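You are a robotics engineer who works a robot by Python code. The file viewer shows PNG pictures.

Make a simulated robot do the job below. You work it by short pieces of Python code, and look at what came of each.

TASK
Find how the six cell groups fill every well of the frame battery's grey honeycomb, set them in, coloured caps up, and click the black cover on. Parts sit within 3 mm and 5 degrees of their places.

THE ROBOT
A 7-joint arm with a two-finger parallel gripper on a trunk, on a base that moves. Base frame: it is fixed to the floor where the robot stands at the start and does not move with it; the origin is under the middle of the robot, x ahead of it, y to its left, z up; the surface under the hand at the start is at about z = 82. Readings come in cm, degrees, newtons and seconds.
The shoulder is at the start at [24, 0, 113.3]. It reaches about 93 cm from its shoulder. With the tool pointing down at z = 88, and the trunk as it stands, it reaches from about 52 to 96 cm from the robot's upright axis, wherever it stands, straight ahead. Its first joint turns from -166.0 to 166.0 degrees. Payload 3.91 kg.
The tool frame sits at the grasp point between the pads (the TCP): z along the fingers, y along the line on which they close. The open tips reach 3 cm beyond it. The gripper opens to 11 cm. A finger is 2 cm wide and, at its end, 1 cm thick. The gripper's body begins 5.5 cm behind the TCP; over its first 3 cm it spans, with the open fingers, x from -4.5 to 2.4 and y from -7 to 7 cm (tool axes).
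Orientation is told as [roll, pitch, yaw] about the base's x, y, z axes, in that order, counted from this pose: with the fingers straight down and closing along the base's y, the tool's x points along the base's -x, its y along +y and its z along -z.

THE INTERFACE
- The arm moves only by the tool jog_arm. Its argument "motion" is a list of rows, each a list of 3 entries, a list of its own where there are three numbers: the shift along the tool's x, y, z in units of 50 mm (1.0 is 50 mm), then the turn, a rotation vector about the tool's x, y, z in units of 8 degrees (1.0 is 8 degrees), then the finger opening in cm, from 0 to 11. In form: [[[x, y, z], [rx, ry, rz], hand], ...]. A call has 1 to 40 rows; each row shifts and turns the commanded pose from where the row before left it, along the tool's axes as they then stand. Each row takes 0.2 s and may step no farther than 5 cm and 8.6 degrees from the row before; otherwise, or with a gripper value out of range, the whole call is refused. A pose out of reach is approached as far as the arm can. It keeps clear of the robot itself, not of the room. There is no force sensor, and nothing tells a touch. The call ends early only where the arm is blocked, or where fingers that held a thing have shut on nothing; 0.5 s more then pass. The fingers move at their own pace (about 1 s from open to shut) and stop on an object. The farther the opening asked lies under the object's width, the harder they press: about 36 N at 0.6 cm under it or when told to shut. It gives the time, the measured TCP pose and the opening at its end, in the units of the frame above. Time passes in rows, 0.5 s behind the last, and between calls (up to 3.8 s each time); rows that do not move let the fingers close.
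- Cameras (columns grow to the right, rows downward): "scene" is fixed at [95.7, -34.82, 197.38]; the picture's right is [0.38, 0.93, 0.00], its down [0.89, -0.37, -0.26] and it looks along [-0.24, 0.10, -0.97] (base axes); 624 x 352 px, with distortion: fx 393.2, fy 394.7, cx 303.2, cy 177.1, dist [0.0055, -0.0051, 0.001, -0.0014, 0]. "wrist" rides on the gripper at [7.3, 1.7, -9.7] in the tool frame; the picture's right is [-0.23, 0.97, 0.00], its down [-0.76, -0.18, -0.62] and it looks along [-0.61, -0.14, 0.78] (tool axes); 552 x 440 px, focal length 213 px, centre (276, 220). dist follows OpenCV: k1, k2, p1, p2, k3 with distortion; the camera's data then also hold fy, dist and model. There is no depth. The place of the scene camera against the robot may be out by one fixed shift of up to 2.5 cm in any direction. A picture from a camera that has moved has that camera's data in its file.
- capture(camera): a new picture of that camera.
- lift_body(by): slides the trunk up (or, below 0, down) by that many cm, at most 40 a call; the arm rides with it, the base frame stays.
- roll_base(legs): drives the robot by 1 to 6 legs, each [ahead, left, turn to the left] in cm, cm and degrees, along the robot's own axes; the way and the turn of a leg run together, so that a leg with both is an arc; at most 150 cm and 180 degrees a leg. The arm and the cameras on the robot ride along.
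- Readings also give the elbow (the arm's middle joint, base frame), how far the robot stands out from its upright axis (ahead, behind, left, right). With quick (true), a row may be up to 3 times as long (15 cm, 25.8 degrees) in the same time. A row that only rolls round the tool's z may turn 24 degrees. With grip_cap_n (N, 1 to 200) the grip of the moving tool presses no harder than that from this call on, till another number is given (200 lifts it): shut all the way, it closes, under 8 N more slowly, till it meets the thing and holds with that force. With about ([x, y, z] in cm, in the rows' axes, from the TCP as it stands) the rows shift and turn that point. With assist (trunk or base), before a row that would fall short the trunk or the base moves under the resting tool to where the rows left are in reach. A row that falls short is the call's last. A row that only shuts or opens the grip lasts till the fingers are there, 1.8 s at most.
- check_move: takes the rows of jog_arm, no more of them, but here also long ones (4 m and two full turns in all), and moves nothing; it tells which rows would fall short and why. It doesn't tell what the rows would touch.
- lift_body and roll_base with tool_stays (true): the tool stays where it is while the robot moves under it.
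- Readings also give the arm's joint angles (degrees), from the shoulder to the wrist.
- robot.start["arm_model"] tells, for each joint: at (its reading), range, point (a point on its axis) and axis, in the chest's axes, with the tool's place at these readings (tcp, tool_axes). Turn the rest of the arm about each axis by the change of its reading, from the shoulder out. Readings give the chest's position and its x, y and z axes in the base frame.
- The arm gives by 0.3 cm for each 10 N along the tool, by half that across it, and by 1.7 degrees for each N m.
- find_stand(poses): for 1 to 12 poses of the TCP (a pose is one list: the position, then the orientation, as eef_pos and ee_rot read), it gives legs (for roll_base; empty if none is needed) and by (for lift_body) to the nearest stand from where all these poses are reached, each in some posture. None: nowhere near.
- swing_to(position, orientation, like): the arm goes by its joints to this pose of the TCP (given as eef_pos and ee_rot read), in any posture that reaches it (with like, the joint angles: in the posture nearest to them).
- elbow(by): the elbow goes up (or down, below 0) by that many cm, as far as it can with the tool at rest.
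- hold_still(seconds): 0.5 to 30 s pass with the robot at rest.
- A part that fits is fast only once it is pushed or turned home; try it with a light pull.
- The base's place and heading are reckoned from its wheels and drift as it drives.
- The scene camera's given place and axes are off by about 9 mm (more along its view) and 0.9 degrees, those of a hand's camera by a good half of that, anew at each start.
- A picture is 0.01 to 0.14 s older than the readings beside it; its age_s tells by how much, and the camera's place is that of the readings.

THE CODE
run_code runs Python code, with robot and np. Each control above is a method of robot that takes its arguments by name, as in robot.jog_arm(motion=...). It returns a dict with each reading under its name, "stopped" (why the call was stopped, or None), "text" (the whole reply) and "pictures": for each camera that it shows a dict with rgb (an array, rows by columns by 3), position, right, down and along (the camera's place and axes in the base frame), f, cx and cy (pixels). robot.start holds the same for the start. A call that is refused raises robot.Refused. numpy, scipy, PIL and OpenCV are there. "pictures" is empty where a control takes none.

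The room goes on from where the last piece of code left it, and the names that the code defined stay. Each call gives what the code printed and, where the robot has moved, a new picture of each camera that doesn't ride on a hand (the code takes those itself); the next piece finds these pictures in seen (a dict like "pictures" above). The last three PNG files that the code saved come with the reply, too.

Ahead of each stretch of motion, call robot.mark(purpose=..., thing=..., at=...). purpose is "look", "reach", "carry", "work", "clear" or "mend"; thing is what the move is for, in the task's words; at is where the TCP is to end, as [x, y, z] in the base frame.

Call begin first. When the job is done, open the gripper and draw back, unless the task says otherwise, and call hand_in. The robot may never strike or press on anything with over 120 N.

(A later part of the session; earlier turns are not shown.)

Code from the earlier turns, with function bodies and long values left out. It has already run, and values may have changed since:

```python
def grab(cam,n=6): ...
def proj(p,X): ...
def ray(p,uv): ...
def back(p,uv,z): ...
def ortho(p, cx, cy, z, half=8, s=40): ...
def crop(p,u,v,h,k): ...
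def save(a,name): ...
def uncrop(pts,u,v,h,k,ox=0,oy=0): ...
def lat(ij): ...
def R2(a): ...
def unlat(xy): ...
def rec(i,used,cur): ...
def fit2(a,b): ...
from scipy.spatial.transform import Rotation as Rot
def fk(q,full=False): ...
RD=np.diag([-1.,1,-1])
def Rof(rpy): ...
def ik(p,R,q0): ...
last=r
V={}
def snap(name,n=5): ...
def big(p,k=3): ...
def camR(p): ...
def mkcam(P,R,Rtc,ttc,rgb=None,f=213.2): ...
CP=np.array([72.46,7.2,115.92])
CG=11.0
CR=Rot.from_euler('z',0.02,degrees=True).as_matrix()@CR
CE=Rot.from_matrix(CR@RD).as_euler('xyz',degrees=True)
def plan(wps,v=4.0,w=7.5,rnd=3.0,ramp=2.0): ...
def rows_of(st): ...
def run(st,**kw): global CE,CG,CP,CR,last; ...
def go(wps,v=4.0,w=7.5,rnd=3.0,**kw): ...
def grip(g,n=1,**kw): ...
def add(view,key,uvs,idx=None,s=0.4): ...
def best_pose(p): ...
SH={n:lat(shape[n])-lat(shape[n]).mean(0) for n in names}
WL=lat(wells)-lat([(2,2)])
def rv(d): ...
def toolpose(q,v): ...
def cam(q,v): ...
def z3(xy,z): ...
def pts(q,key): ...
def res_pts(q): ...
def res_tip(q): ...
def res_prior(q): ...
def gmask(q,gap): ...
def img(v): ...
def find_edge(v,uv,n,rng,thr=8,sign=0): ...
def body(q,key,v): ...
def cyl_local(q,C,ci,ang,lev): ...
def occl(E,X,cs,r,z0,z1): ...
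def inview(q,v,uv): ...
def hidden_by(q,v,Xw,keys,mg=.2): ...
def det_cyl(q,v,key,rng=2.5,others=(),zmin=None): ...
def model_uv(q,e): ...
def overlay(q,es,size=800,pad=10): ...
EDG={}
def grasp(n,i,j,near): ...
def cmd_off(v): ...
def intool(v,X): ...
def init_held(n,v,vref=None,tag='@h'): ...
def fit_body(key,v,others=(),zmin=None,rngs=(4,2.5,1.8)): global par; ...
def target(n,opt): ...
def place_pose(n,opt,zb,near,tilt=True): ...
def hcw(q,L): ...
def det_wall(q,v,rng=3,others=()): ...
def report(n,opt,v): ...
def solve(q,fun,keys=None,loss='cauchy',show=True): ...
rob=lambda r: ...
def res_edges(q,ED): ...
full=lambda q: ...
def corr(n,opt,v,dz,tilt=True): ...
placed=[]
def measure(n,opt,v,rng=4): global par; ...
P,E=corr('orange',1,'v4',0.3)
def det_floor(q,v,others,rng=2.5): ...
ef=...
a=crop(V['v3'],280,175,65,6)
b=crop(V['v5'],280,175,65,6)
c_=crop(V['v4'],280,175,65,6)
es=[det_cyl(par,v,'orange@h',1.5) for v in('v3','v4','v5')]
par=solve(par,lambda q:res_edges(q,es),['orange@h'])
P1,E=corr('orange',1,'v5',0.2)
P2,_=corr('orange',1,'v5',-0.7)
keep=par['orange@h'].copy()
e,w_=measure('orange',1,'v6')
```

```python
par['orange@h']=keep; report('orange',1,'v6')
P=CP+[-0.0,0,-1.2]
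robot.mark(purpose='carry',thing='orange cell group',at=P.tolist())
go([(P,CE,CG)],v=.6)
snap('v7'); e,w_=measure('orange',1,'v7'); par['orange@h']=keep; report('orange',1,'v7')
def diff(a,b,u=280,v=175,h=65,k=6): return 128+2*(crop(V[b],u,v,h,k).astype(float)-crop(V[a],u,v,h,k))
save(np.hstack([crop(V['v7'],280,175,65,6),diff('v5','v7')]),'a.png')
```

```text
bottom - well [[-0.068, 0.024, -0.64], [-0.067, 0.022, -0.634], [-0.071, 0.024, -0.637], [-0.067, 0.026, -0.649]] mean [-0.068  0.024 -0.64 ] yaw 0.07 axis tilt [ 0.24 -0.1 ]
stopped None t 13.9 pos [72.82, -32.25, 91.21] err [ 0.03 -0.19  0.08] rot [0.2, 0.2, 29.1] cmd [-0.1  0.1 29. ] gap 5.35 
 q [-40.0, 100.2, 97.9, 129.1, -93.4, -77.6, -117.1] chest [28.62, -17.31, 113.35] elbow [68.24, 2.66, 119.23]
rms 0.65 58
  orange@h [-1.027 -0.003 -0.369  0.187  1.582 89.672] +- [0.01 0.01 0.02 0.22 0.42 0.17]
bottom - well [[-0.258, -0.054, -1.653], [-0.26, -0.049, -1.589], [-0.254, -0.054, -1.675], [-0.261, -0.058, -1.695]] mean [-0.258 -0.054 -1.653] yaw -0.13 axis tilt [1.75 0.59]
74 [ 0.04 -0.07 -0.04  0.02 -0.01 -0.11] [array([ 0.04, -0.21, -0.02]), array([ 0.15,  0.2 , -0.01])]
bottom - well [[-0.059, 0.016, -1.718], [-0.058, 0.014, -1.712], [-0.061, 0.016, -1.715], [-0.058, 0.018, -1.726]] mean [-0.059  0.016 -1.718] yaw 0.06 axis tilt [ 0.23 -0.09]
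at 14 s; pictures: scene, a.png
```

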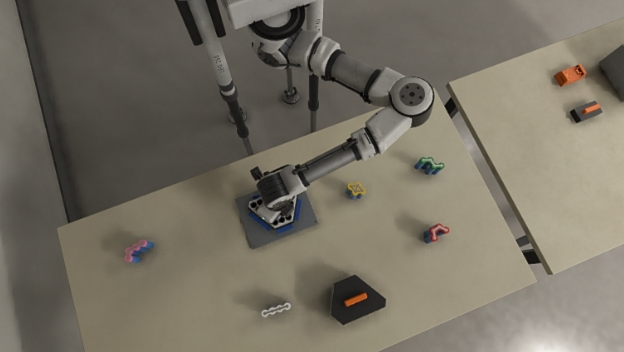

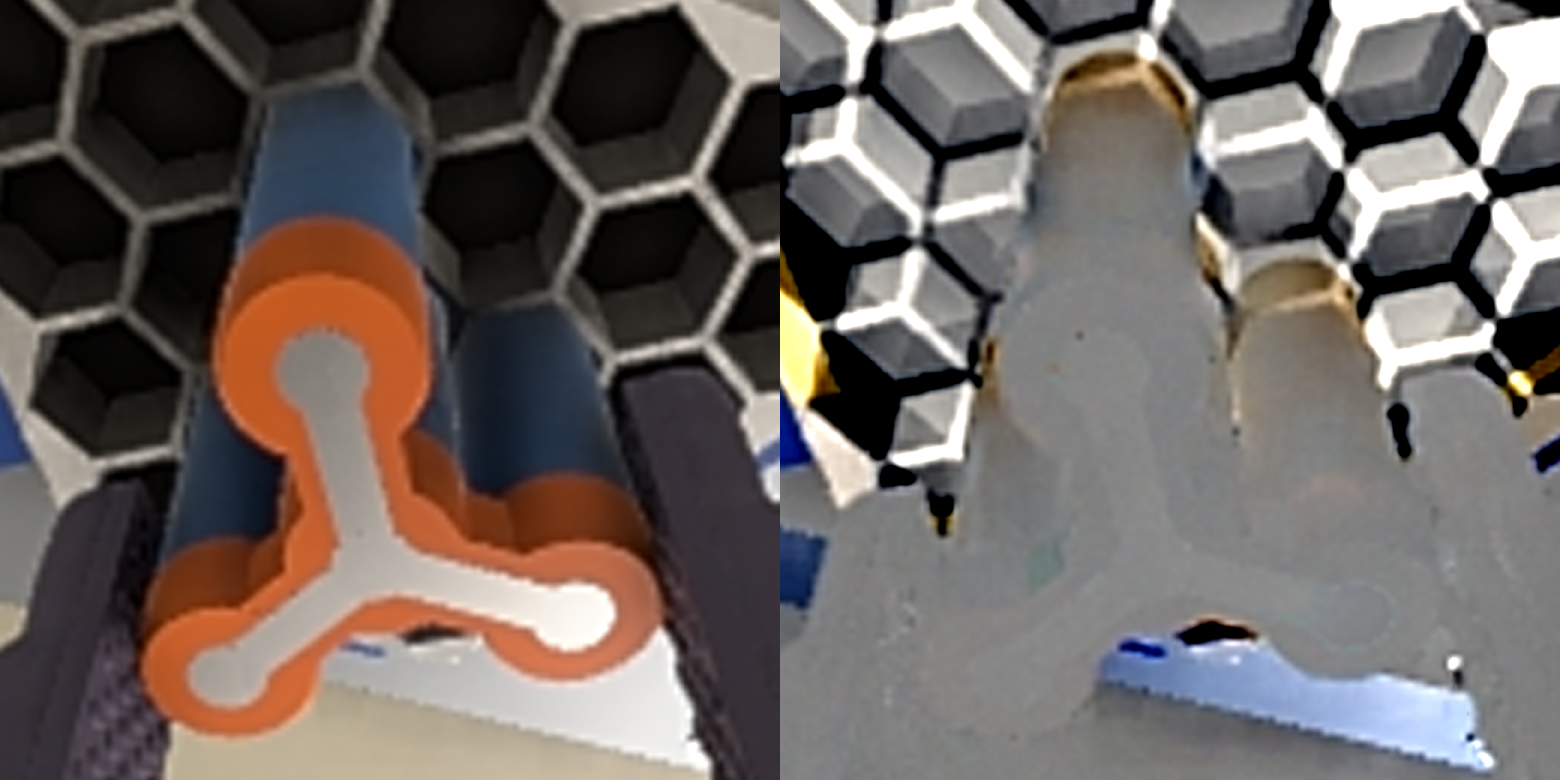

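```python
def seat(n,opt):
    th,t,T=target(n,opt); par[n+'@s']=np.r_[t,par['well'][3]-1.78+par['cell'][1],0,0,th]; placed.append(n+'@s')
seat('orange',1)
robot.mark(purpose='clear',thing='orange cell group',at=CP.tolist())
grip(6.6)
g,psi,wd=grasp('green',0,3,-30); tgt=g+[0,0,.5]-np.array([.03,-.04,-.15]); print(g,psi,wd)
robot.mark(purpose='reach',thing='green cell group',at=tgt.tolist())
E=[0,0,psi-.15]
go([(np.r_[CP[:2],97.5],CE,7.0),(np.r_[tgt[:2],96.5],E,wd+1.8),(tgt,E,wd+1.8)],v=3.8,rnd=3)
def at_grasp(n,v):
    global par
    snap(v); par[v]=np.zeros(6)
    e=fit_body(n,v); EDG[v,n]=e
    print(intool(v,pts(par,n)).round(2).tolist(),[x.round(2) for x in cmd_off(v)]); return e
e=at_grasp('green','v8'); save(overlay(par,e,900,50),'a.png')
```

```text
stopped None t 14.7 pos [72.85, -32.15, 91.06] err [ 0.06 -0.09 -0.07] rot [-0.1, -0.2, 29.1] cmd [-0.1  0.1 29. ] gap 6.65 
 q [-40.1, 100.1, 98.0, 129.4, -92.7, -77.2, -117.4] chest [28.6, -17.31, 113.35] elbow [68.16, 3.02, 119.28]
[77.56900808 14.06044678 88.61093959] -41.11698277752237 7.171800568786181
stopped None t 18.7 pos [77.65, 14.19, 89.27] err [0.11 0.09 0.01] rot [-0.1, -0.1, -41.4] cmd [  0.    0.  -41.3] gap 8.96 
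 q [-90.6, 89.9, 94.8, 103.5, -89.0, -85.5, 28.3] chest [28.74, -17.28, 113.03] elbow [41.78, 18.84, 112.82]
rms 0.81 105
  green [ 77.584  14.01  -22.146] +- [0.   0.   0.11]
[[-0.04, -2.83, 0.65], [0.62, -0.91, 0.65], [-0.71, 0.62, 0.64], [-0.04, 2.54, 0.63]] [array([ 0.11,  0.05, -0.01]), array([-0.18,  0.12, -0.02])]
at 19 s; pictures: scene, a.png
```

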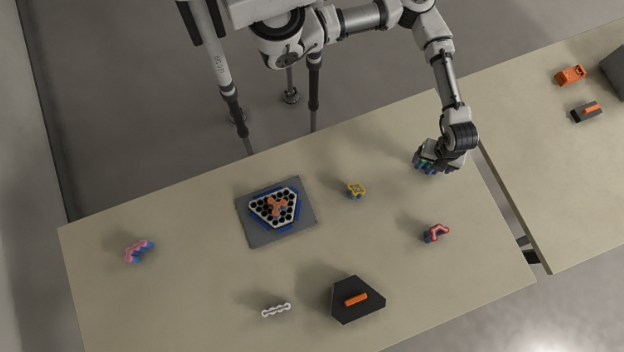

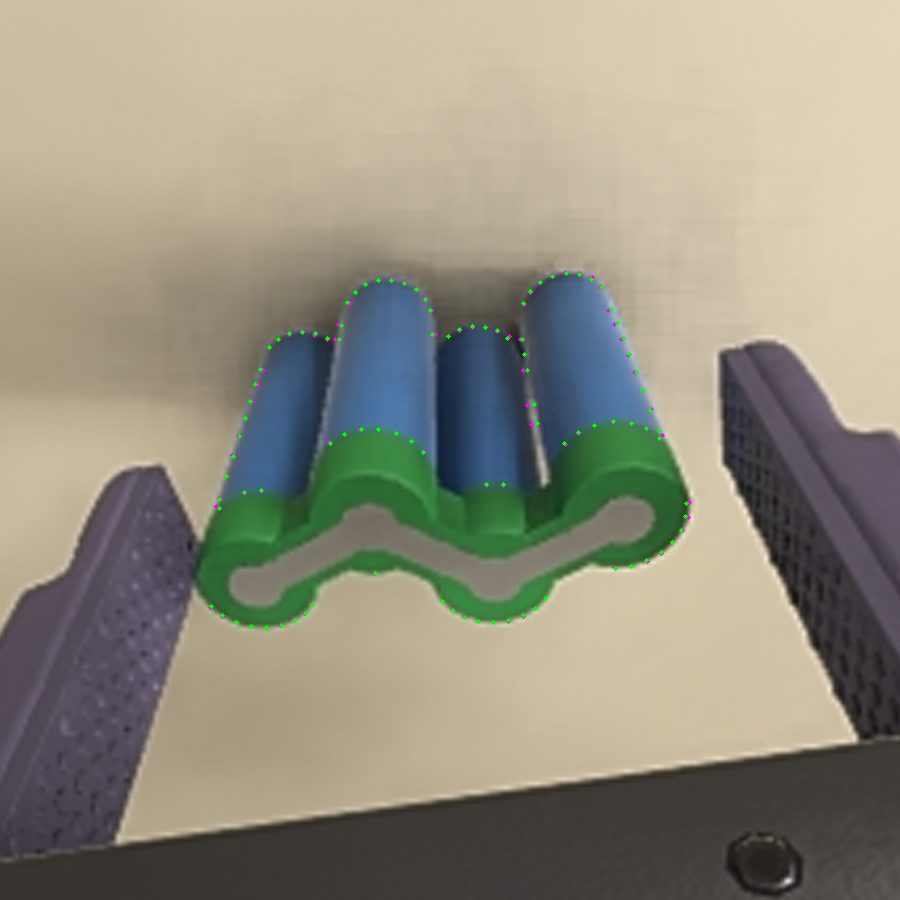

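```python
def close_on(n,i,j,v,vn,wd,xoff=0.):
    global par
    X=intool(v,pts(par,n)); m=(X[i]+X[j])/2; d=np.array([m[0]-xoff if abs(m[0]-xoff)>.08 else 0,m[1],0]); P=CP+CR@d
    run(np.array([np.r_[P,CE,(CG+wd)/2],np.r_[P,CE,max(0,wd-.85)]]))
    snap(vn); init_held(n,vn,v); par[n+'@h'][:2]-=[-d[0],d[1]]; print(par[n+'@h'].round(2))
    return fit_body(n+'@h',vn)
e=close_on('green',0,3,'v8','v9',wd); save(overlay(par,e,900,50),'a.png')
```

```text
stopped None t 19.5 pos [77.32, 13.8, 89.13] err [-0.12 -0.19 -0.13] rot [0.0, -0.1, -41.4] cmd [  0.    0.  -41.3] gap 7.23 
 q [-90.7, 89.8, 94.8, 103.9, -88.8, -85.4, 27.9] chest [28.72, -17.29, 113.04] elbow [41.85, 18.65, 112.57]
[ 0.04 -0.   -0.64  0.21  0.03 19.14]
rms 0.73 94
  green@h [-0.018 -0.036 -0.602  0.164  0.128 19.223] +- [0.02 0.01 0.02 0.13 0.12 0.14]
at 20 s; pictures: scene, a.png
```

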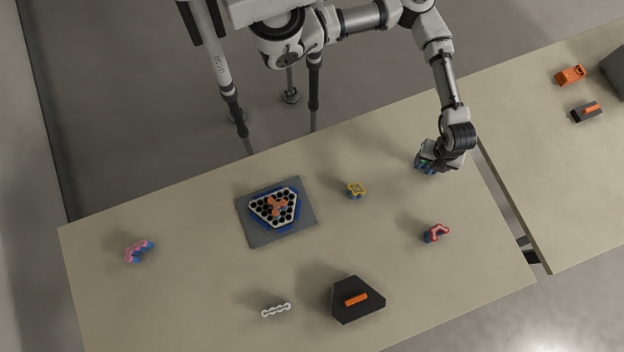

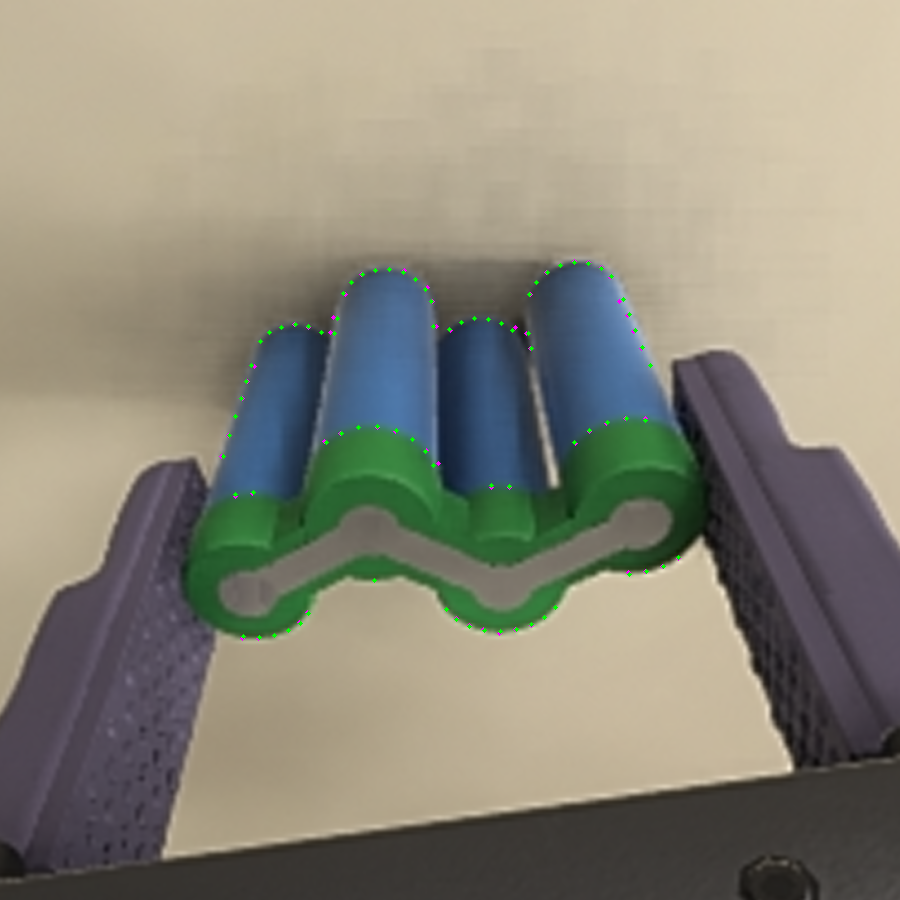

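```python
OFF=np.array([0.03,-0.17,-0.14])
def measure(n,opt,v,refs=(),rng=4,refit=True):
    global par
    par[v]=np.zeros(6)
    for r_ in (rng,2.2):
        w_=det_wall(par,v,r_,[n+'@h']+placed)
        par=solve(par,lambda q:np.r_[res_edges(q,[w_]),q[v]/np.array([.07]*3+[.08]*3)],[v],show=False)
    print('walls',len(w_['uv']),par[v].round(2),[x.round(2) for x in cmd_off(v)]); report(n,opt,v)
    k=n+'@h'
    if refit:
        a=par[k].copy(); e=fit_body(k,v,placed,par['well'][3],rngs=(2.5,1.5)); report(n,opt,v)
        es=[det_cyl(par,x,k,1.5,placed) for x in list(refs)+[v]]
        par=solve(par,lambda q:res_edges(q,es),[k]); report(n,opt,v)
    else: e=det_cyl(par,v,k,1.5,placed,par['well'][3])
    return e,w_
P,E=place_pose('green',0,par['well'][3]+1.1,0,False); P=P-OFF; away=np.array([-.87,.5,0]); print(P,E)
robot.mark(purpose='carry',thing='green cell group',at=P.tolist())
go([(np.r_[CP[:2],99.0],CE,CG),(np.r_[(P+1.2*away)[:2],99.0],E,CG),(P+.2*away,E,CG)],v=3.5,rnd=3)
snap('v10'); e,w_=measure('green',0,'v10',['v9']); save(np.hstack([overlay(par,[e,w_],780,5),diff('v9','v10')]),'a.png')
```

```text
[ 69.35890608 -32.04733269  94.2490809 ] [  0.           0.         -20.38286061]
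stopped None t 23.7 pos [69.09, -32.09, 94.13] err [-0.09 -0.14 -0.12] rot [-0.2, -0.3, -20.7] cmd [  0.    0.  -20.4] gap 7.23 
 q [-41.8, 103.9, 93.3, 135.5, -97.4, -77.7, -71.7] chest [28.75, -17.26, 113.35] elbow [67.11, 3.27, 121.89]
walls 21 [ 0.15 -0.05 -0.03  0.01 -0.03 -0.02] [array([ 0.08, -0.12, -0.14]), array([-0.26, -0.15, -0.36])]
bottom - well [[-0.116, 0.124, 1.102], [-0.104, 0.124, 1.099], [-0.098, 0.113, 1.101], [-0.085, 0.112, 1.099]] mean [-0.101  0.118  1.1  ] yaw -0.36 axis tilt [-0.09  0.06]
rms 0.81 92
  green@h [-0.104 -0.039 -0.468  0.284  0.149 19.247] +- [0.02 0.01 0.03 0.14 0.13 0.15]
bottom - well [[-0.194, 0.166, 1.229], [-0.182, 0.166, 1.231], [-0.176, 0.156, 1.236], [-0.165, 0.155, 1.238]] mean [-0.179  0.161  1.234] yaw -0.33 axis tilt [-0.11 -0.06]
rms 0.86 169
  green@h [-0.059 -0.035 -0.538  0.245  0.145 19.279] +- [0.01 0.01 0.02 0.1  0.09 0.1 ]
bottom - well [[-0.15, 0.148, 1.161], [-0.139, 0.148, 1.162], [-0.134, 0.139, 1.166], [-0.124, 0.138, 1.166]] mean [-0.137  0.143  1.164] yaw -0.3 axis tilt [-0.1  -0.02]
at 24 s; pictures: scene, a.png
```

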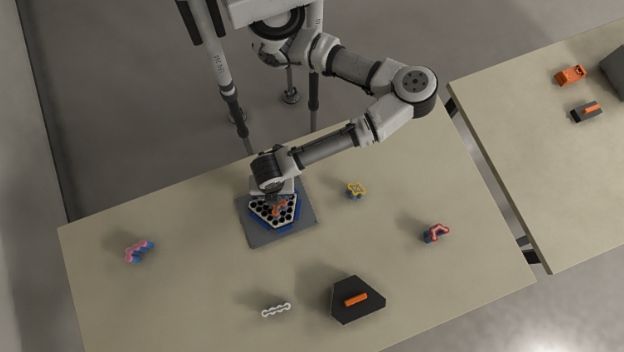

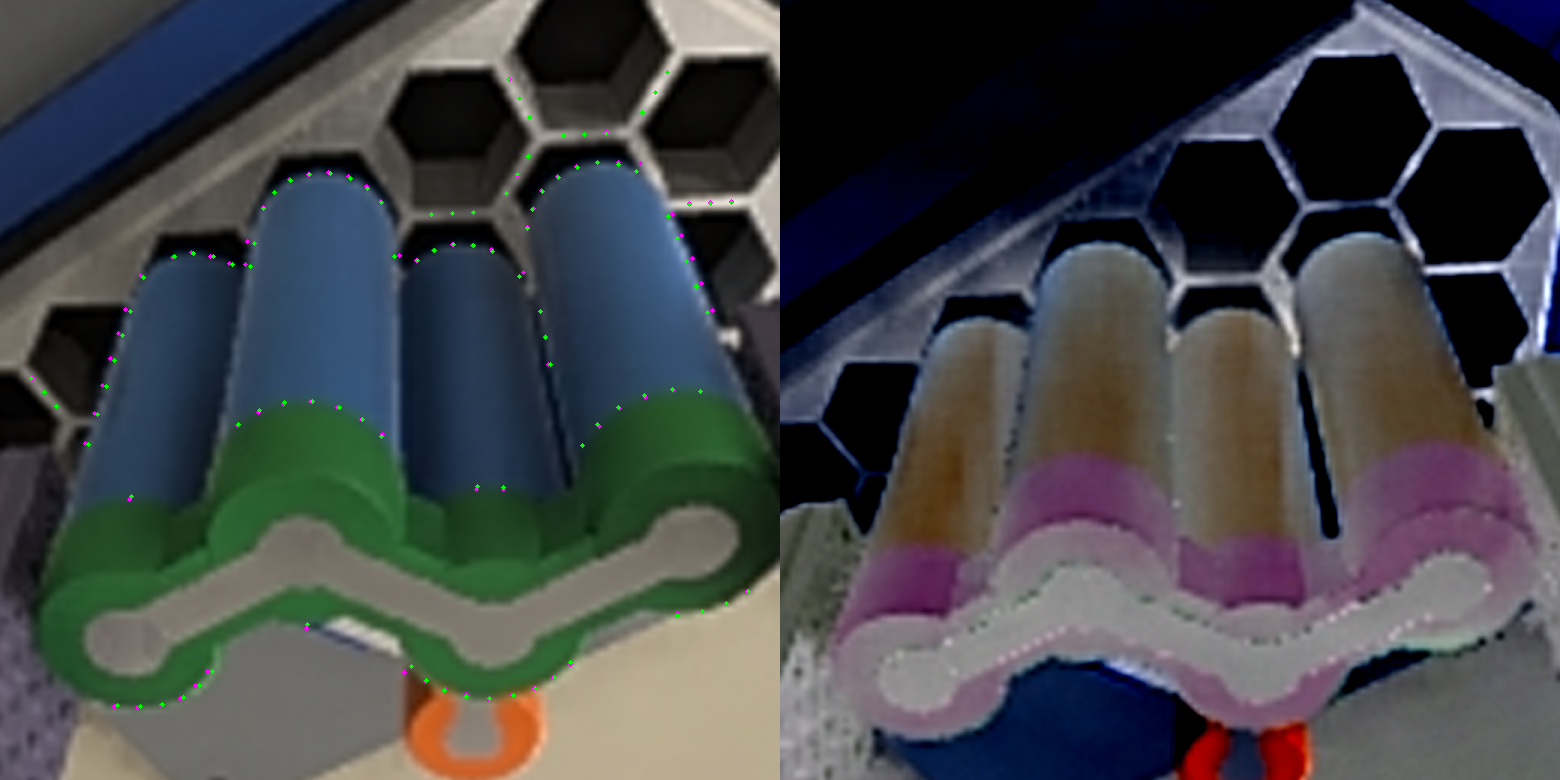

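```python
par['strip']=np.array([0.22,0.37,0.02]); par['ap']=np.array([0.94])
def det_strip(q,v,key,rng=1.5,others=()):
    n=key.split('@')[0]; S=SH[n]; L=[]
    for i in range(4):
        nb=[S[j]-S[i] for j in range(4) if j!=i and np.linalg.norm(S[j]-S[i])<1.1]
        for d in nb:
            for s in(.3,.44):
                for sg in(-1,1): L.append(np.r_[S[i]+s*d,-d[1]*sg,d[0]*sg,0])
        for a in np.radians(np.arange(0,360,20)):
            u=np.array([np.cos(a),np.sin(a)])
            if all(u@d<.45 for d in nb): L.append(np.r_[S[i],u,1])
    L=np.array(L)
    def f(q,L,t=0):
        R,O,_=body(q,key,v); return z3(q['pitch'][0]*L[:,:2]+L[:,2:4]*q['strip'][L[:,4].astype(int)][:,None]+t*np.c_[-L[:,3],L[:,2]],q['strip'][2])@R.T+O
    c=cam(q,v); X=f(q,L); uv=proj(c,X); t=proj(c,f(q,L,.01))-uv; nn=np.c_[t[:,1],-t[:,0]]; nn/=np.linalg.norm(nn,axis=1)[:,None]
    m,ok=find_edge(v,uv,nn,rng,6); ok&=inview(q,v,uv)&~hidden_by(q,v,X,others); L2=L[ok]
    return dict(v=v,fn=lambda q:f(q,L2),uv=m[ok],n=nn[ok],s=.25)
RIM=[]
for i in range(24):
    for a in range(6):
        d=R2(60*a)@[0,1.]
        if np.linalg.norm(WL-(WL[i]+d),axis=1).min()>.5:
            for s in(-.13,0,.13): RIM.append(np.r_[WL[i]+s*np.array([-d[1],d[0]]),d])
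RIM=np.array(RIM)
def det_rim(q,v,rng=2,others=()):
    f=lambda q,L,t=0:hcw(q,L[:,:2]+L[:,2:]*q['ap'][0]/q['pitch'][0]+t*np.c_[-L[:,3],L[:,2]])
    c=cam(q,v); X=f(q,RIM); uv=proj(c,X); t=proj(c,f(q,RIM,.01))-uv; nn=np.c_[t[:,1],-t[:,0]]; nn/=np.linalg.norm(nn,axis=1)[:,None]
    m,ok=find_edge(v,uv,nn,rng,10); ok&=inview(q,v,uv)&~hidden_by(q,v,X,others,.25); L2=RIM[ok]
    return dict(v=v,fn=lambda q:f(q,L2),uv=m[ok],n=nn[ok],s=.25)
import time; t0=time.time()
for it in range(2):
    for v,k in [('v1','orange'),('v2','orange'),('v8','green'),('v4','orange@h'),('v10','green@h'),('v9','green@h')]: EDG[v,k,'strip']=det_strip(par,v,k); EDG[v,k]=det_cyl(par,v,k,1.5)
    for v,o in [('v4',['orange@h']),('v5',['orange@h']),('v10',['green@h','orange@s'])]: EDG[v,'rim']=det_rim(par,v,2,o); EDG[v,'wall']=det_wall(par,v,2.2,o)
    par=solve(par,full,show=it==1)
report('green',0,'v10'); print(time.time()-t0,cmd_off('v10'),cmd_off('v8'))
for v in('v9','v10'):
    q=solve(par,lambda q:res_edges(q,[EDG[v,'green@h'],EDG[v,'green@h','strip']]),['green@h'])
save(overlay(par,[EDG[k] for k in EDG if k[0]=='v10'],1200,5),'a.png')
```

```text
rms 0.68 2439
  hr [ 0.383 -0.163 -0.127] +- [0.04 0.05 0.07]
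  ht [ 0.445 -0.199  0.098] +- [0.05 0.02 0.19]
  sr [ 0.343  0.533 -0.608] +- [0.21 0.29 0.07]
  st [-0.647  0.378  0.9  ] +- [0.56 0.43 0.29]
  pitch [2.03] +- [0.]
  ztop [88.647] +- [0.19]
  well [ 71.945 -32.734  -1.174  85.659] +- [0.05 0.03 0.07 0.19]
  tip [0.937 2.995 0.026] +- [0.01 0.18 0.03]
  screw [ 71.925 -33.231  -1.208  82.795   7.233   9.575] +- [0.05 0.04 0.12 0.2  0.02 0.03]
  hcz [-0.018] +- [0.04]
  hc [ 67.25  -27.74   70.344 -25.969  76.842 -29.911  76.819 -35.494] +- [0.07 0.1  0.07 0.09 0.09 0.12 0.1  0.12]
  pink [  67.931  -73.249 -172.127] +- [0.1  0.12 1.24]
  white [ 97.562 -43.081  -5.412] +- [0.06 0.05 0.67]
  yellow [ 75.975  -9.679 -14.467] +- [0.04 0.03 0.26]
  orange [71.61   0.058 72.829] +- [0.04 0.03 0.09]
  green [ 77.557  14.06  -22.095] +- [0.05 0.04 0.1 ]
  red [95.948  6.258 70.891] +- [0.05 0.04 0.44]
  v0 [-0.002 -0.026  0.001 -0.015  0.013 -0.033] +- [0.03 0.03 0.04 0.05 0.06 0.04]
  v1 [ 0.004  0.042 -0.032 -0.078 -0.011 -0.043] +- [0.02 0.02 0.02 0.05 0.06 0.04]
  cell [0.897 6.776 1.095] +- [0.   0.01 0.01]
  v2 [-0.039  0.01   0.094  0.005 -0.064  0.063] +- [0.02 0.02 0.02 0.05 0.06 0.05]
  orange@h [-1.018 -0.002 -0.42  -0.166  0.121 89.646] +- [0.04 0.01 0.19 0.08 0.1  0.1 ]
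  v4 [0.002 0.038 0.015 0.019 0.007 0.034] +- [0.03 0.03 0.02 0.06 0.06 0.04]
  v5 [-0.069 -0.049 -0.075 -0.002 -0.013  0.029] +- [0.03 0.03 0.03 0.07 0.07 0.05]
  dep [1.778 0.94 ] +- [10. 10.]
  v6 [ 0. -0. -0. -0. -0. -0.] +- [0.05 0.05 0.05 0.08 0.08 0.08]
  v7 [ 0. -0. -0.  0. -0. -0.] +- [0.05 0.05 0.05 0.08 0.08 0.08]
  orange@s [ 71.979 -32.782  90.627  -0.      0.    118.84 ] +- [10. 10. 10. 10. 10. 10.]
  v8 [ 0.004 -0.004 -0.028  0.09   0.07   0.009] +- [0.03 0.03 0.02 0.06 0.06 0.07]
  green@h [-0.115 -0.01  -0.479  0.113 -0.058 19.164] +- [0.04 0.01 0.19 0.08 0.08 0.1 ]
  v10 [ 0.101 -0.011  0.026  0.052 -0.044 -0.101] +- [0.03 0.03 0.03 0.07 0.08 0.06]
  strip [0.259 0.402 0.092] +- [0.   0.   0.01]
  ap [0.918] +- [0.]
bottom - well [[-0.195, 0.164, 1.249], [-0.178, 0.164, 1.245], [-0.17, 0.149, 1.25], [-0.153, 0.148, 1.246]] mean [-0.174  0.156  1.247] yaw -0.48 axis tilt [-0.26  0.14]
5.4780638217926025 (array([ 0.03973206, -0.08300011, -0.08674576]), array([-0.22052848, -0.16510783, -0.43911385])) (array([ 0.11203056,  0.04317686, -0.03371916]), array([-0.08763778,  0.18613297, -0.00892228]))
rms 0.74 144
  green@h [-0.106 -0.009 -0.498  0.133 -0.185 19.178] +- [0.01 0.   0.02 0.09 0.08 0.1 ]
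rms 0.69 137
  green@h [-0.127 -0.009 -0.458  0.071  0.071 19.133] +- [0.01 0.   0.02 0.09 0.08 0.1 ]
at 24 s; pictures: a.png
```

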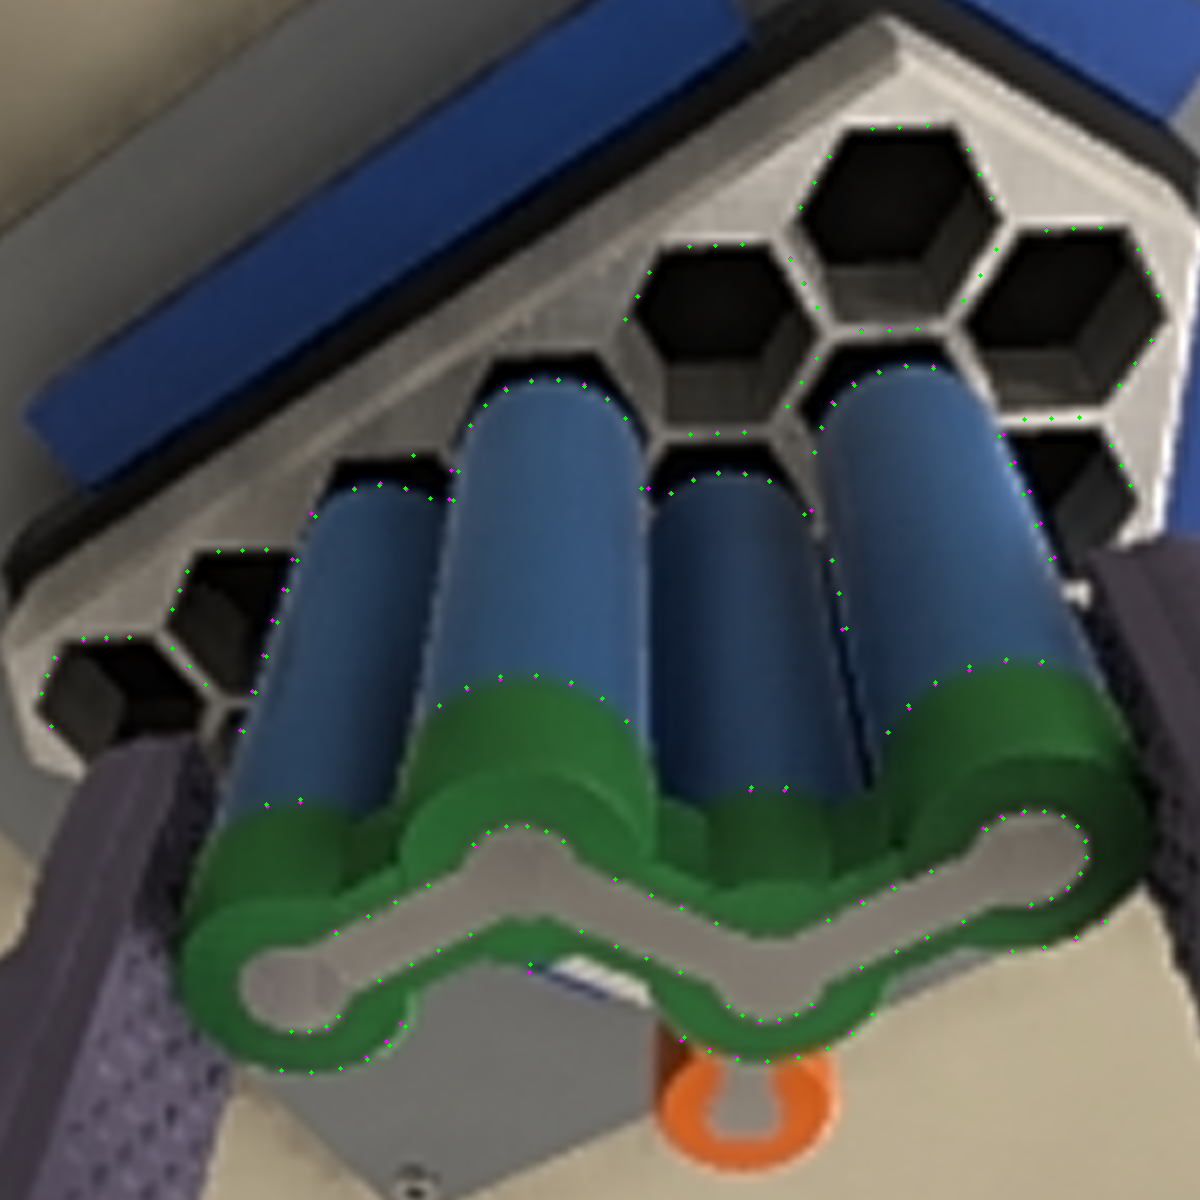

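```python
def measure(n,opt,v,refs=(),rng=4,refit=True):
    global par
    par[v]=np.zeros(6); k=n+'@h'
    for r_ in (rng,2.2,1.8):
        w_=[det_wall(par,v,max(r_,2.2),[k]+placed),det_rim(par,v,min(r_,3),[k]+placed)]
        par=solve(par,lambda q:np.r_[res_edges(q,w_),q[v]/np.array([.07]*3+[.08]*3)],[v],show=r_==1.8)
    print('walls',[len(x['uv']) for x in w_],[x.round(2) for x in cmd_off(v)]); report(n,opt,v)
    if refit:
        for r_ in (2.5,1.5):
            es=[det_cyl(par,v,k,r_,placed,par['well'][3]),det_strip(par,v,k,r_)]
            par=solve(par,lambda q:res_edges(q,es),[k],show=r_<2)
        report(n,opt,v)
    else: es=[det_cyl(par,v,k,1.5,placed,par['well'][3]),det_strip(par,v,k,1.5)]; print('in-hand rms',[np.sqrt((res_edges(par,[e])**2).mean()).round(2) for e in es])
    return es+w_
P,E=corr('green',0,'v10',0.25); print(P,E)
robot.mark(purpose='carry',thing='green cell group',at=P.tolist())
go([(P,E,CG)],v=1.2)
snap('v11'); es=measure('green',0,'v11',refit=False); save(overlay(par,es,1000,5),'a.png')
```

```text
[ 69.3916743  -32.11964799  93.25113852] [  0.0374711    0.28959834 -19.89911377]
stopped None t 24.7 pos [69.43, -32.15, 93.12] err [ 0.04 -0.03 -0.13] rot [-0.1, 0.3, -20.2] cmd [  0.    0.3 -19.9] gap 7.23 
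 q [-41.1, 103.0, 94.9, 134.8, -96.3, -77.4, -72.1] chest [28.75, -17.26, 113.35] elbow [67.51, 3.13, 121.26]
rms 0.48 62
  v11 [ 0.004 -0.034  0.037  0.044 -0.012 -0.14 ] +- [0.01 0.01 0.02 0.07 0.08 0.05]
walls [11, 39] [array([ 0.07, -0.03, -0.08]), array([-0.09,  0.07, -0.4 ])]
bottom - well [[-0.002, 0.069, 0.252], [-0.004, 0.069, 0.257], [-0.004, 0.07, 0.252], [-0.005, 0.07, 0.256]] mean [-0.004  0.069  0.254] yaw 0.03 axis tilt [ 0.24 -0.13]
in-hand rms [np.float64(0.9), np.float64(0.57)]
at 25 s; pictures: scene, a.png
```

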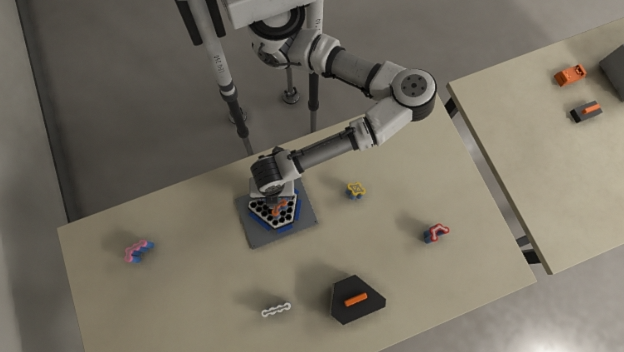

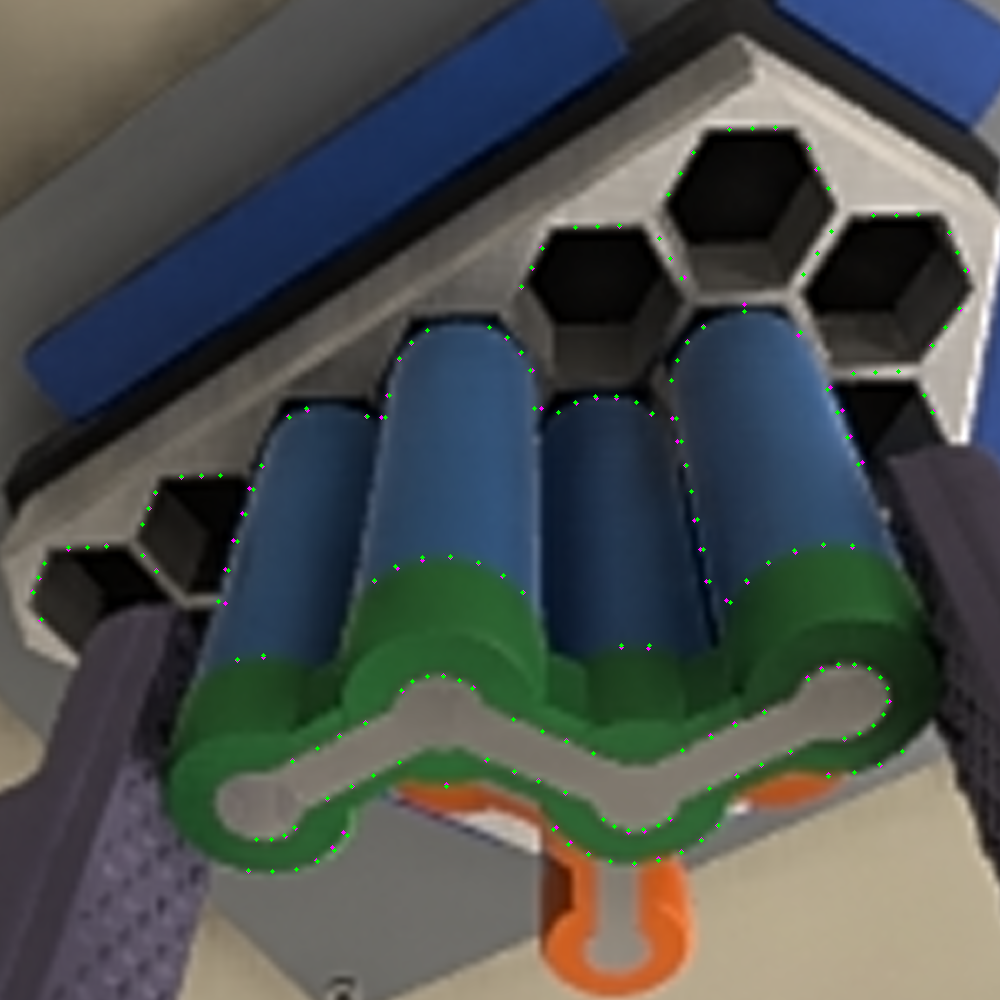

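```python
def depth(n,opt,v):
    R,O,C=body(par,n+'@h',v); return (z3(C,-par['cell'][1])@R.T+O-target(n,opt)[2]).mean(0)
def insert(n,opt,v,v1,v2,final=-1.8):
    d=depth(n,opt,v); P1=CP-[d[0],d[1],0.03]; P2=P1-[0,0,d[2]+.6]; E=CE.copy()
    R,O,C=body(par,n+'@h',v); E[2]-=fit2(target(n,opt)[2][:,:2],(z3(C,0)@R.T)[:,:2])[0]
    robot.mark(purpose='carry',thing=n+' cell group',at=(P2+[0,0,final+.63]).tolist())
    run(np.array([np.r_[P1+(P2-P1)*t,E,CG] for t in (0,.15,.5,1)]))
    snap(v1); es=measure(n,opt,v1,refit=False); d=depth(n,opt,v1)
    if d[2]>-.48 or np.sqrt((res_edges(par,[es[1]])**2).mean())>1.1 or last['stopped']: print('NOT ENTERED'); return es
    go([(P2+[0,0,final+.63],CE,CG)],v=.7)
    snap(v2); return measure(n,opt,v2,refit=False)
es=insert('green',0,'v11','v12','v13'); save(overlay(par,es,1000,5),'a.png')
```

```text
stopped None t 25.8 pos [69.38, -32.22, 92.39] err [-0.02 -0.03  0.02] rot [-0.1, 0.2, -20.2] cmd [  0.    0.3 -19.9] gap 7.23 
 q [-40.6, 102.4, 96.2, 134.7, -94.9, -77.0, -72.6] chest [28.76, -17.26, 113.35] elbow [67.59, 2.87, 120.87]
rms 0.42 60
  v12 [ 0.034 -0.013 -0.044  0.051 -0.02  -0.099] +- [0.01 0.01 0.02 0.07 0.08 0.05]
walls [10, 38] [array([ 0.03, -0.06, -0.03]), array([-0.1 ,  0.06, -0.37])]
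bottom - well [[-0.031, -0.03, -0.582], [-0.032, -0.03, -0.578], [-0.033, -0.029, -0.582], [-0.034, -0.029, -0.578]] mean [-0.032 -0.03  -0.58 ] yaw 0.03 axis tilt [ 0.22 -0.12]
in-hand rms [np.float64(0.82), np.float64(0.57)]
stopped None t 26.8 pos [69.43, -32.18, 91.16] err [ 0.03  0.01 -0.04] rot [-0.1, 0.2, -20.2] cmd [  0.    0.3 -19.9] gap 7.23 
 q [-40.2, 102.1, 98.1, 134.7, -93.4, -75.7, -72.9] chest [28.75, -17.27, 113.3] elbow [67.82, 3.22, 120.81]
rms 0.53 53
  v13 [ 0.005 -0.015 -0.014  0.055 -0.    -0.167] +- [0.01 0.01 0.02 0.07 0.08 0.05]
walls [6, 35] [array([ 0.03, -0.05, -0.01]), array([-0.17,  0.01, -0.38])]
bottom - well [[-0.026, -0.029, -1.729], [-0.027, -0.029, -1.727], [-0.027, -0.028, -1.732], [-0.028, -0.028, -1.73]] mean [-0.027 -0.028 -1.729] yaw 0.03 axis tilt [ 0.17 -0.06]
in-hand rms [np.float64(0.91), np.float64(0.57)]
at 27 s; pictures: scene, a.png
```

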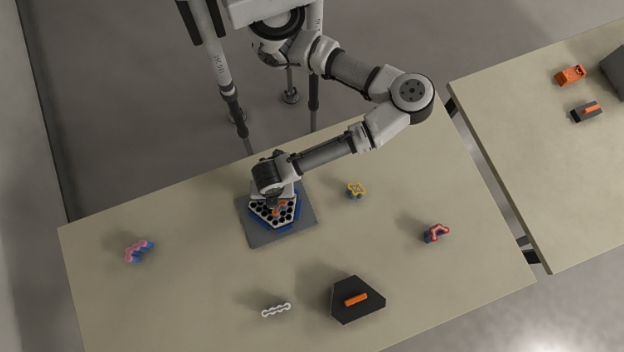

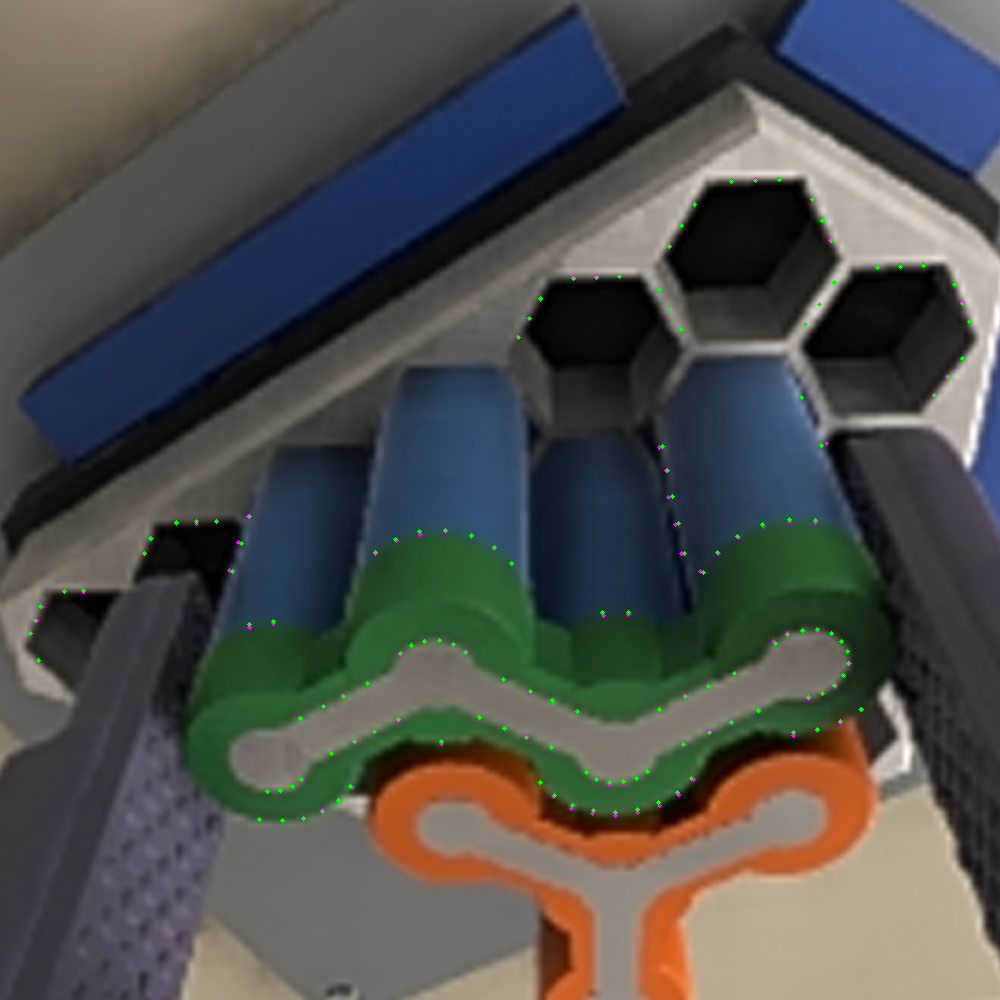

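```python
seat('green',0)
robot.mark(purpose='clear',thing='green cell group',at=CP.tolist())
grip(8.3)
g,psi,wd=grasp('yellow',0,2,-30); tgt=g+[0,0,.5]-np.array([.04,-.06,-.08]); print(g,psi,wd)
robot.mark(purpose='reach',thing='yellow cell group',at=tgt.tolist())
E=[0,0,psi]
go([(np.r_[CP[:2],97.3],CE,CG),(np.r_[tgt[:2],96.0],E,wd+1.8),(tgt,E,wd+1.8)],v=3.5,rnd=3)
def fit_body(key,v,others=(),zmin=None,rngs=(4,2.5,1.5)):
    global par
    for rng in rngs:
        es=[det_cyl(par,v,key,rng,others,zmin)]+([det_strip(par,v,key,rng)] if rng<3 else []); a0=par[key].copy()
        par=solve(par,lambda q:np.r_[res_edges(q,es),(q[key]-a0)/3],[key],show=rng==rngs[-1])
    return es
def at_grasp(n,v,rngs=(5,3,2.5,1.5)):
    global par
    snap(v); par[v]=np.zeros(6)
    e=fit_body(n,v,rngs=rngs); EDG[v,n]=e[0]; EDG[v,n,'strip']=e[1]
    print(intool(v,pts(par,n)).round(2).tolist(),[x.round(2) for x in cmd_off(v)]); return e
e=at_grasp('yellow','v14'); save(overlay(par,e,900,50),'a.png')
```

```text
stopped None t 27.6 pos [69.43, -32.17, 91.16] err [ 0.03  0.02 -0.04] rot [-0.1, 0.3, -20.4] cmd [  0.    0.3 -19.9] gap 8.3 
 q [-40.2, 102.1, 98.1, 134.7, -93.4, -75.7, -72.9] chest [28.74, -17.26, 113.3] elbow [67.82, 3.22, 120.81]
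[75.97519663 -9.67927884 88.64650273] -44.466792680181584 5.316174757813799
stopped None t 30.5 pos [75.96, -9.74, 89.33] err [ 0.02 -0.12  0.1 ] rot [-0.2, 0.1, -44.8] cmd [  0.    0.  -44.5] gap 7.02 
 q [-74.4, 95.5, 98.6, 127.5, -89.3, -80.0, -8.1] chest [28.7, -17.23, 113.37] elbow [51.56, 16.19, 116.31]
rms 0.76 156
  yellow [ 75.958  -9.724 -14.955] +- [0.   0.   0.13]
[[-0.03, -1.76, 0.67], [0.98, 0.0, 0.67], [-0.05, 1.75, 0.66], [-1.05, -0.01, 0.66]] [array([-0.  , -0.07,  0.09]), array([-0.02,  0.25, -0.25])]
at 30 s; pictures: scene, a.png
```

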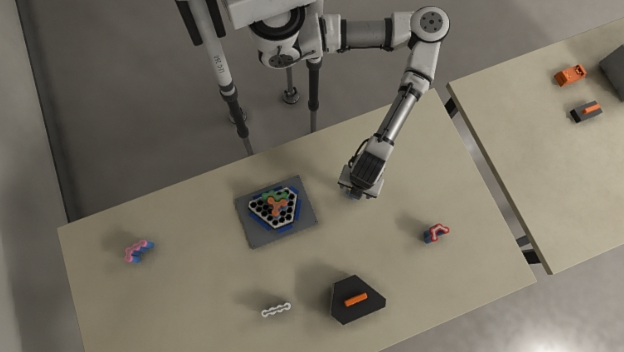

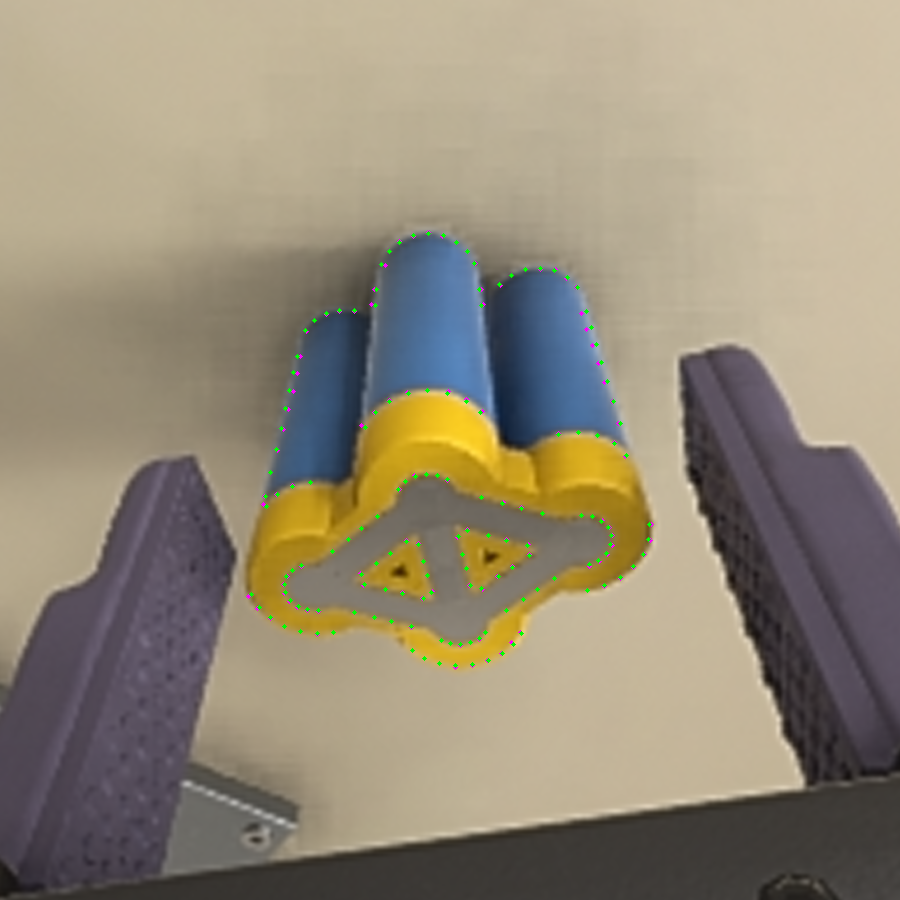

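```python
grip(wd-.85); snap('v15'); init_held('yellow','v15','v14'); print(par['yellow@h'].round(2)); e0=fit_body('yellow@h','v15')
assert abs(last['finger_gap']-wd)<.2 and np.abs(par['yellow@h'][3:5]).max()<1
P,E=place_pose('yellow',0,par['well'][3]+1.1,0,False); P=P-np.array([.03,-.15,-.08]); away=np.array([.87,.5,0]); print(P,E)
robot.mark(purpose='carry',thing='yellow cell group',at=P.tolist())
go([(np.r_[CP[:2],99.0],CE+[0,0,8],CG),(np.r_[(P+1.3*away)[:2],99.5],E,CG),(P+.2*away,E,CG)][0:0]+
   [(np.r_[CP[:2],91.0],CE,CG),(np.r_[CP[:2],99.0],CE+[0,0,12],CG),(np.r_[(P+1.3*away)[:2],100],E,CG),(P+.2*away,E,CG)],v=3.0,rnd=2.5)
snap('v16'); es=measure('yellow',0,'v16',refit=False); save(np.hstack([overlay(par,es,780,5),diff('v15','v16')]),'a.png')
```

```text
stopped None t 31.2 pos [75.97, -9.74, 89.33] err [ 0.03 -0.12  0.1 ] rot [-0.2, 0.1, -44.8] cmd [  0.    0.  -44.5] gap 5.32 
 q [-74.4, 95.5, 98.6, 127.5, -89.3, -80.0, -8.0] chest [28.71, -17.23, 113.37] elbow [51.56, 16.19, 116.31]
[ 0.04 -0.   -0.67  0.19 -0.16 29.76]
rms 0.6 133
  yellow@h [ 0.001 -0.017 -0.628  0.438 -0.379 29.724] +- [0.01 0.   0.02 0.1  0.08 0.16]
[ 74.56062338 -31.16826639  94.24291984] [ 0.          0.         29.10223457]
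stopped None t 34.6 pos [74.69, -31.2, 94.07] err [-0.04 -0.13 -0.17] rot [0.1, 0.1, 29.2] cmd [ 0.   0.  29.1] gap 5.33 
 q [-41.7, 105.7, 95.8, 126.6, -99.6, -76.1, -112.0] chest [28.71, -17.24, 113.38] elbow [67.37, 3.13, 123.05]
rms 0.49 106
  v16 [ 0.028 -0.047 -0.039  0.033 -0.046 -0.153] +- [0.01 0.01 0.01 0.07 0.07 0.03]
walls [36, 58] [array([-0.01, -0.16, -0.19]), array([ 0.01,  0.12, -0.08])]
bottom - well [[0.111, 0.087, 0.971], [0.113, 0.09, 0.982], [0.116, 0.09, 1.003], [0.115, 0.087, 0.992]] mean [0.114 0.088 0.987] yaw -0.09 axis tilt [ 0.   -0.58]
in-hand rms [np.float64(0.45), np.float64(0.99)]
at 35 s; pictures: scene, a.png
```

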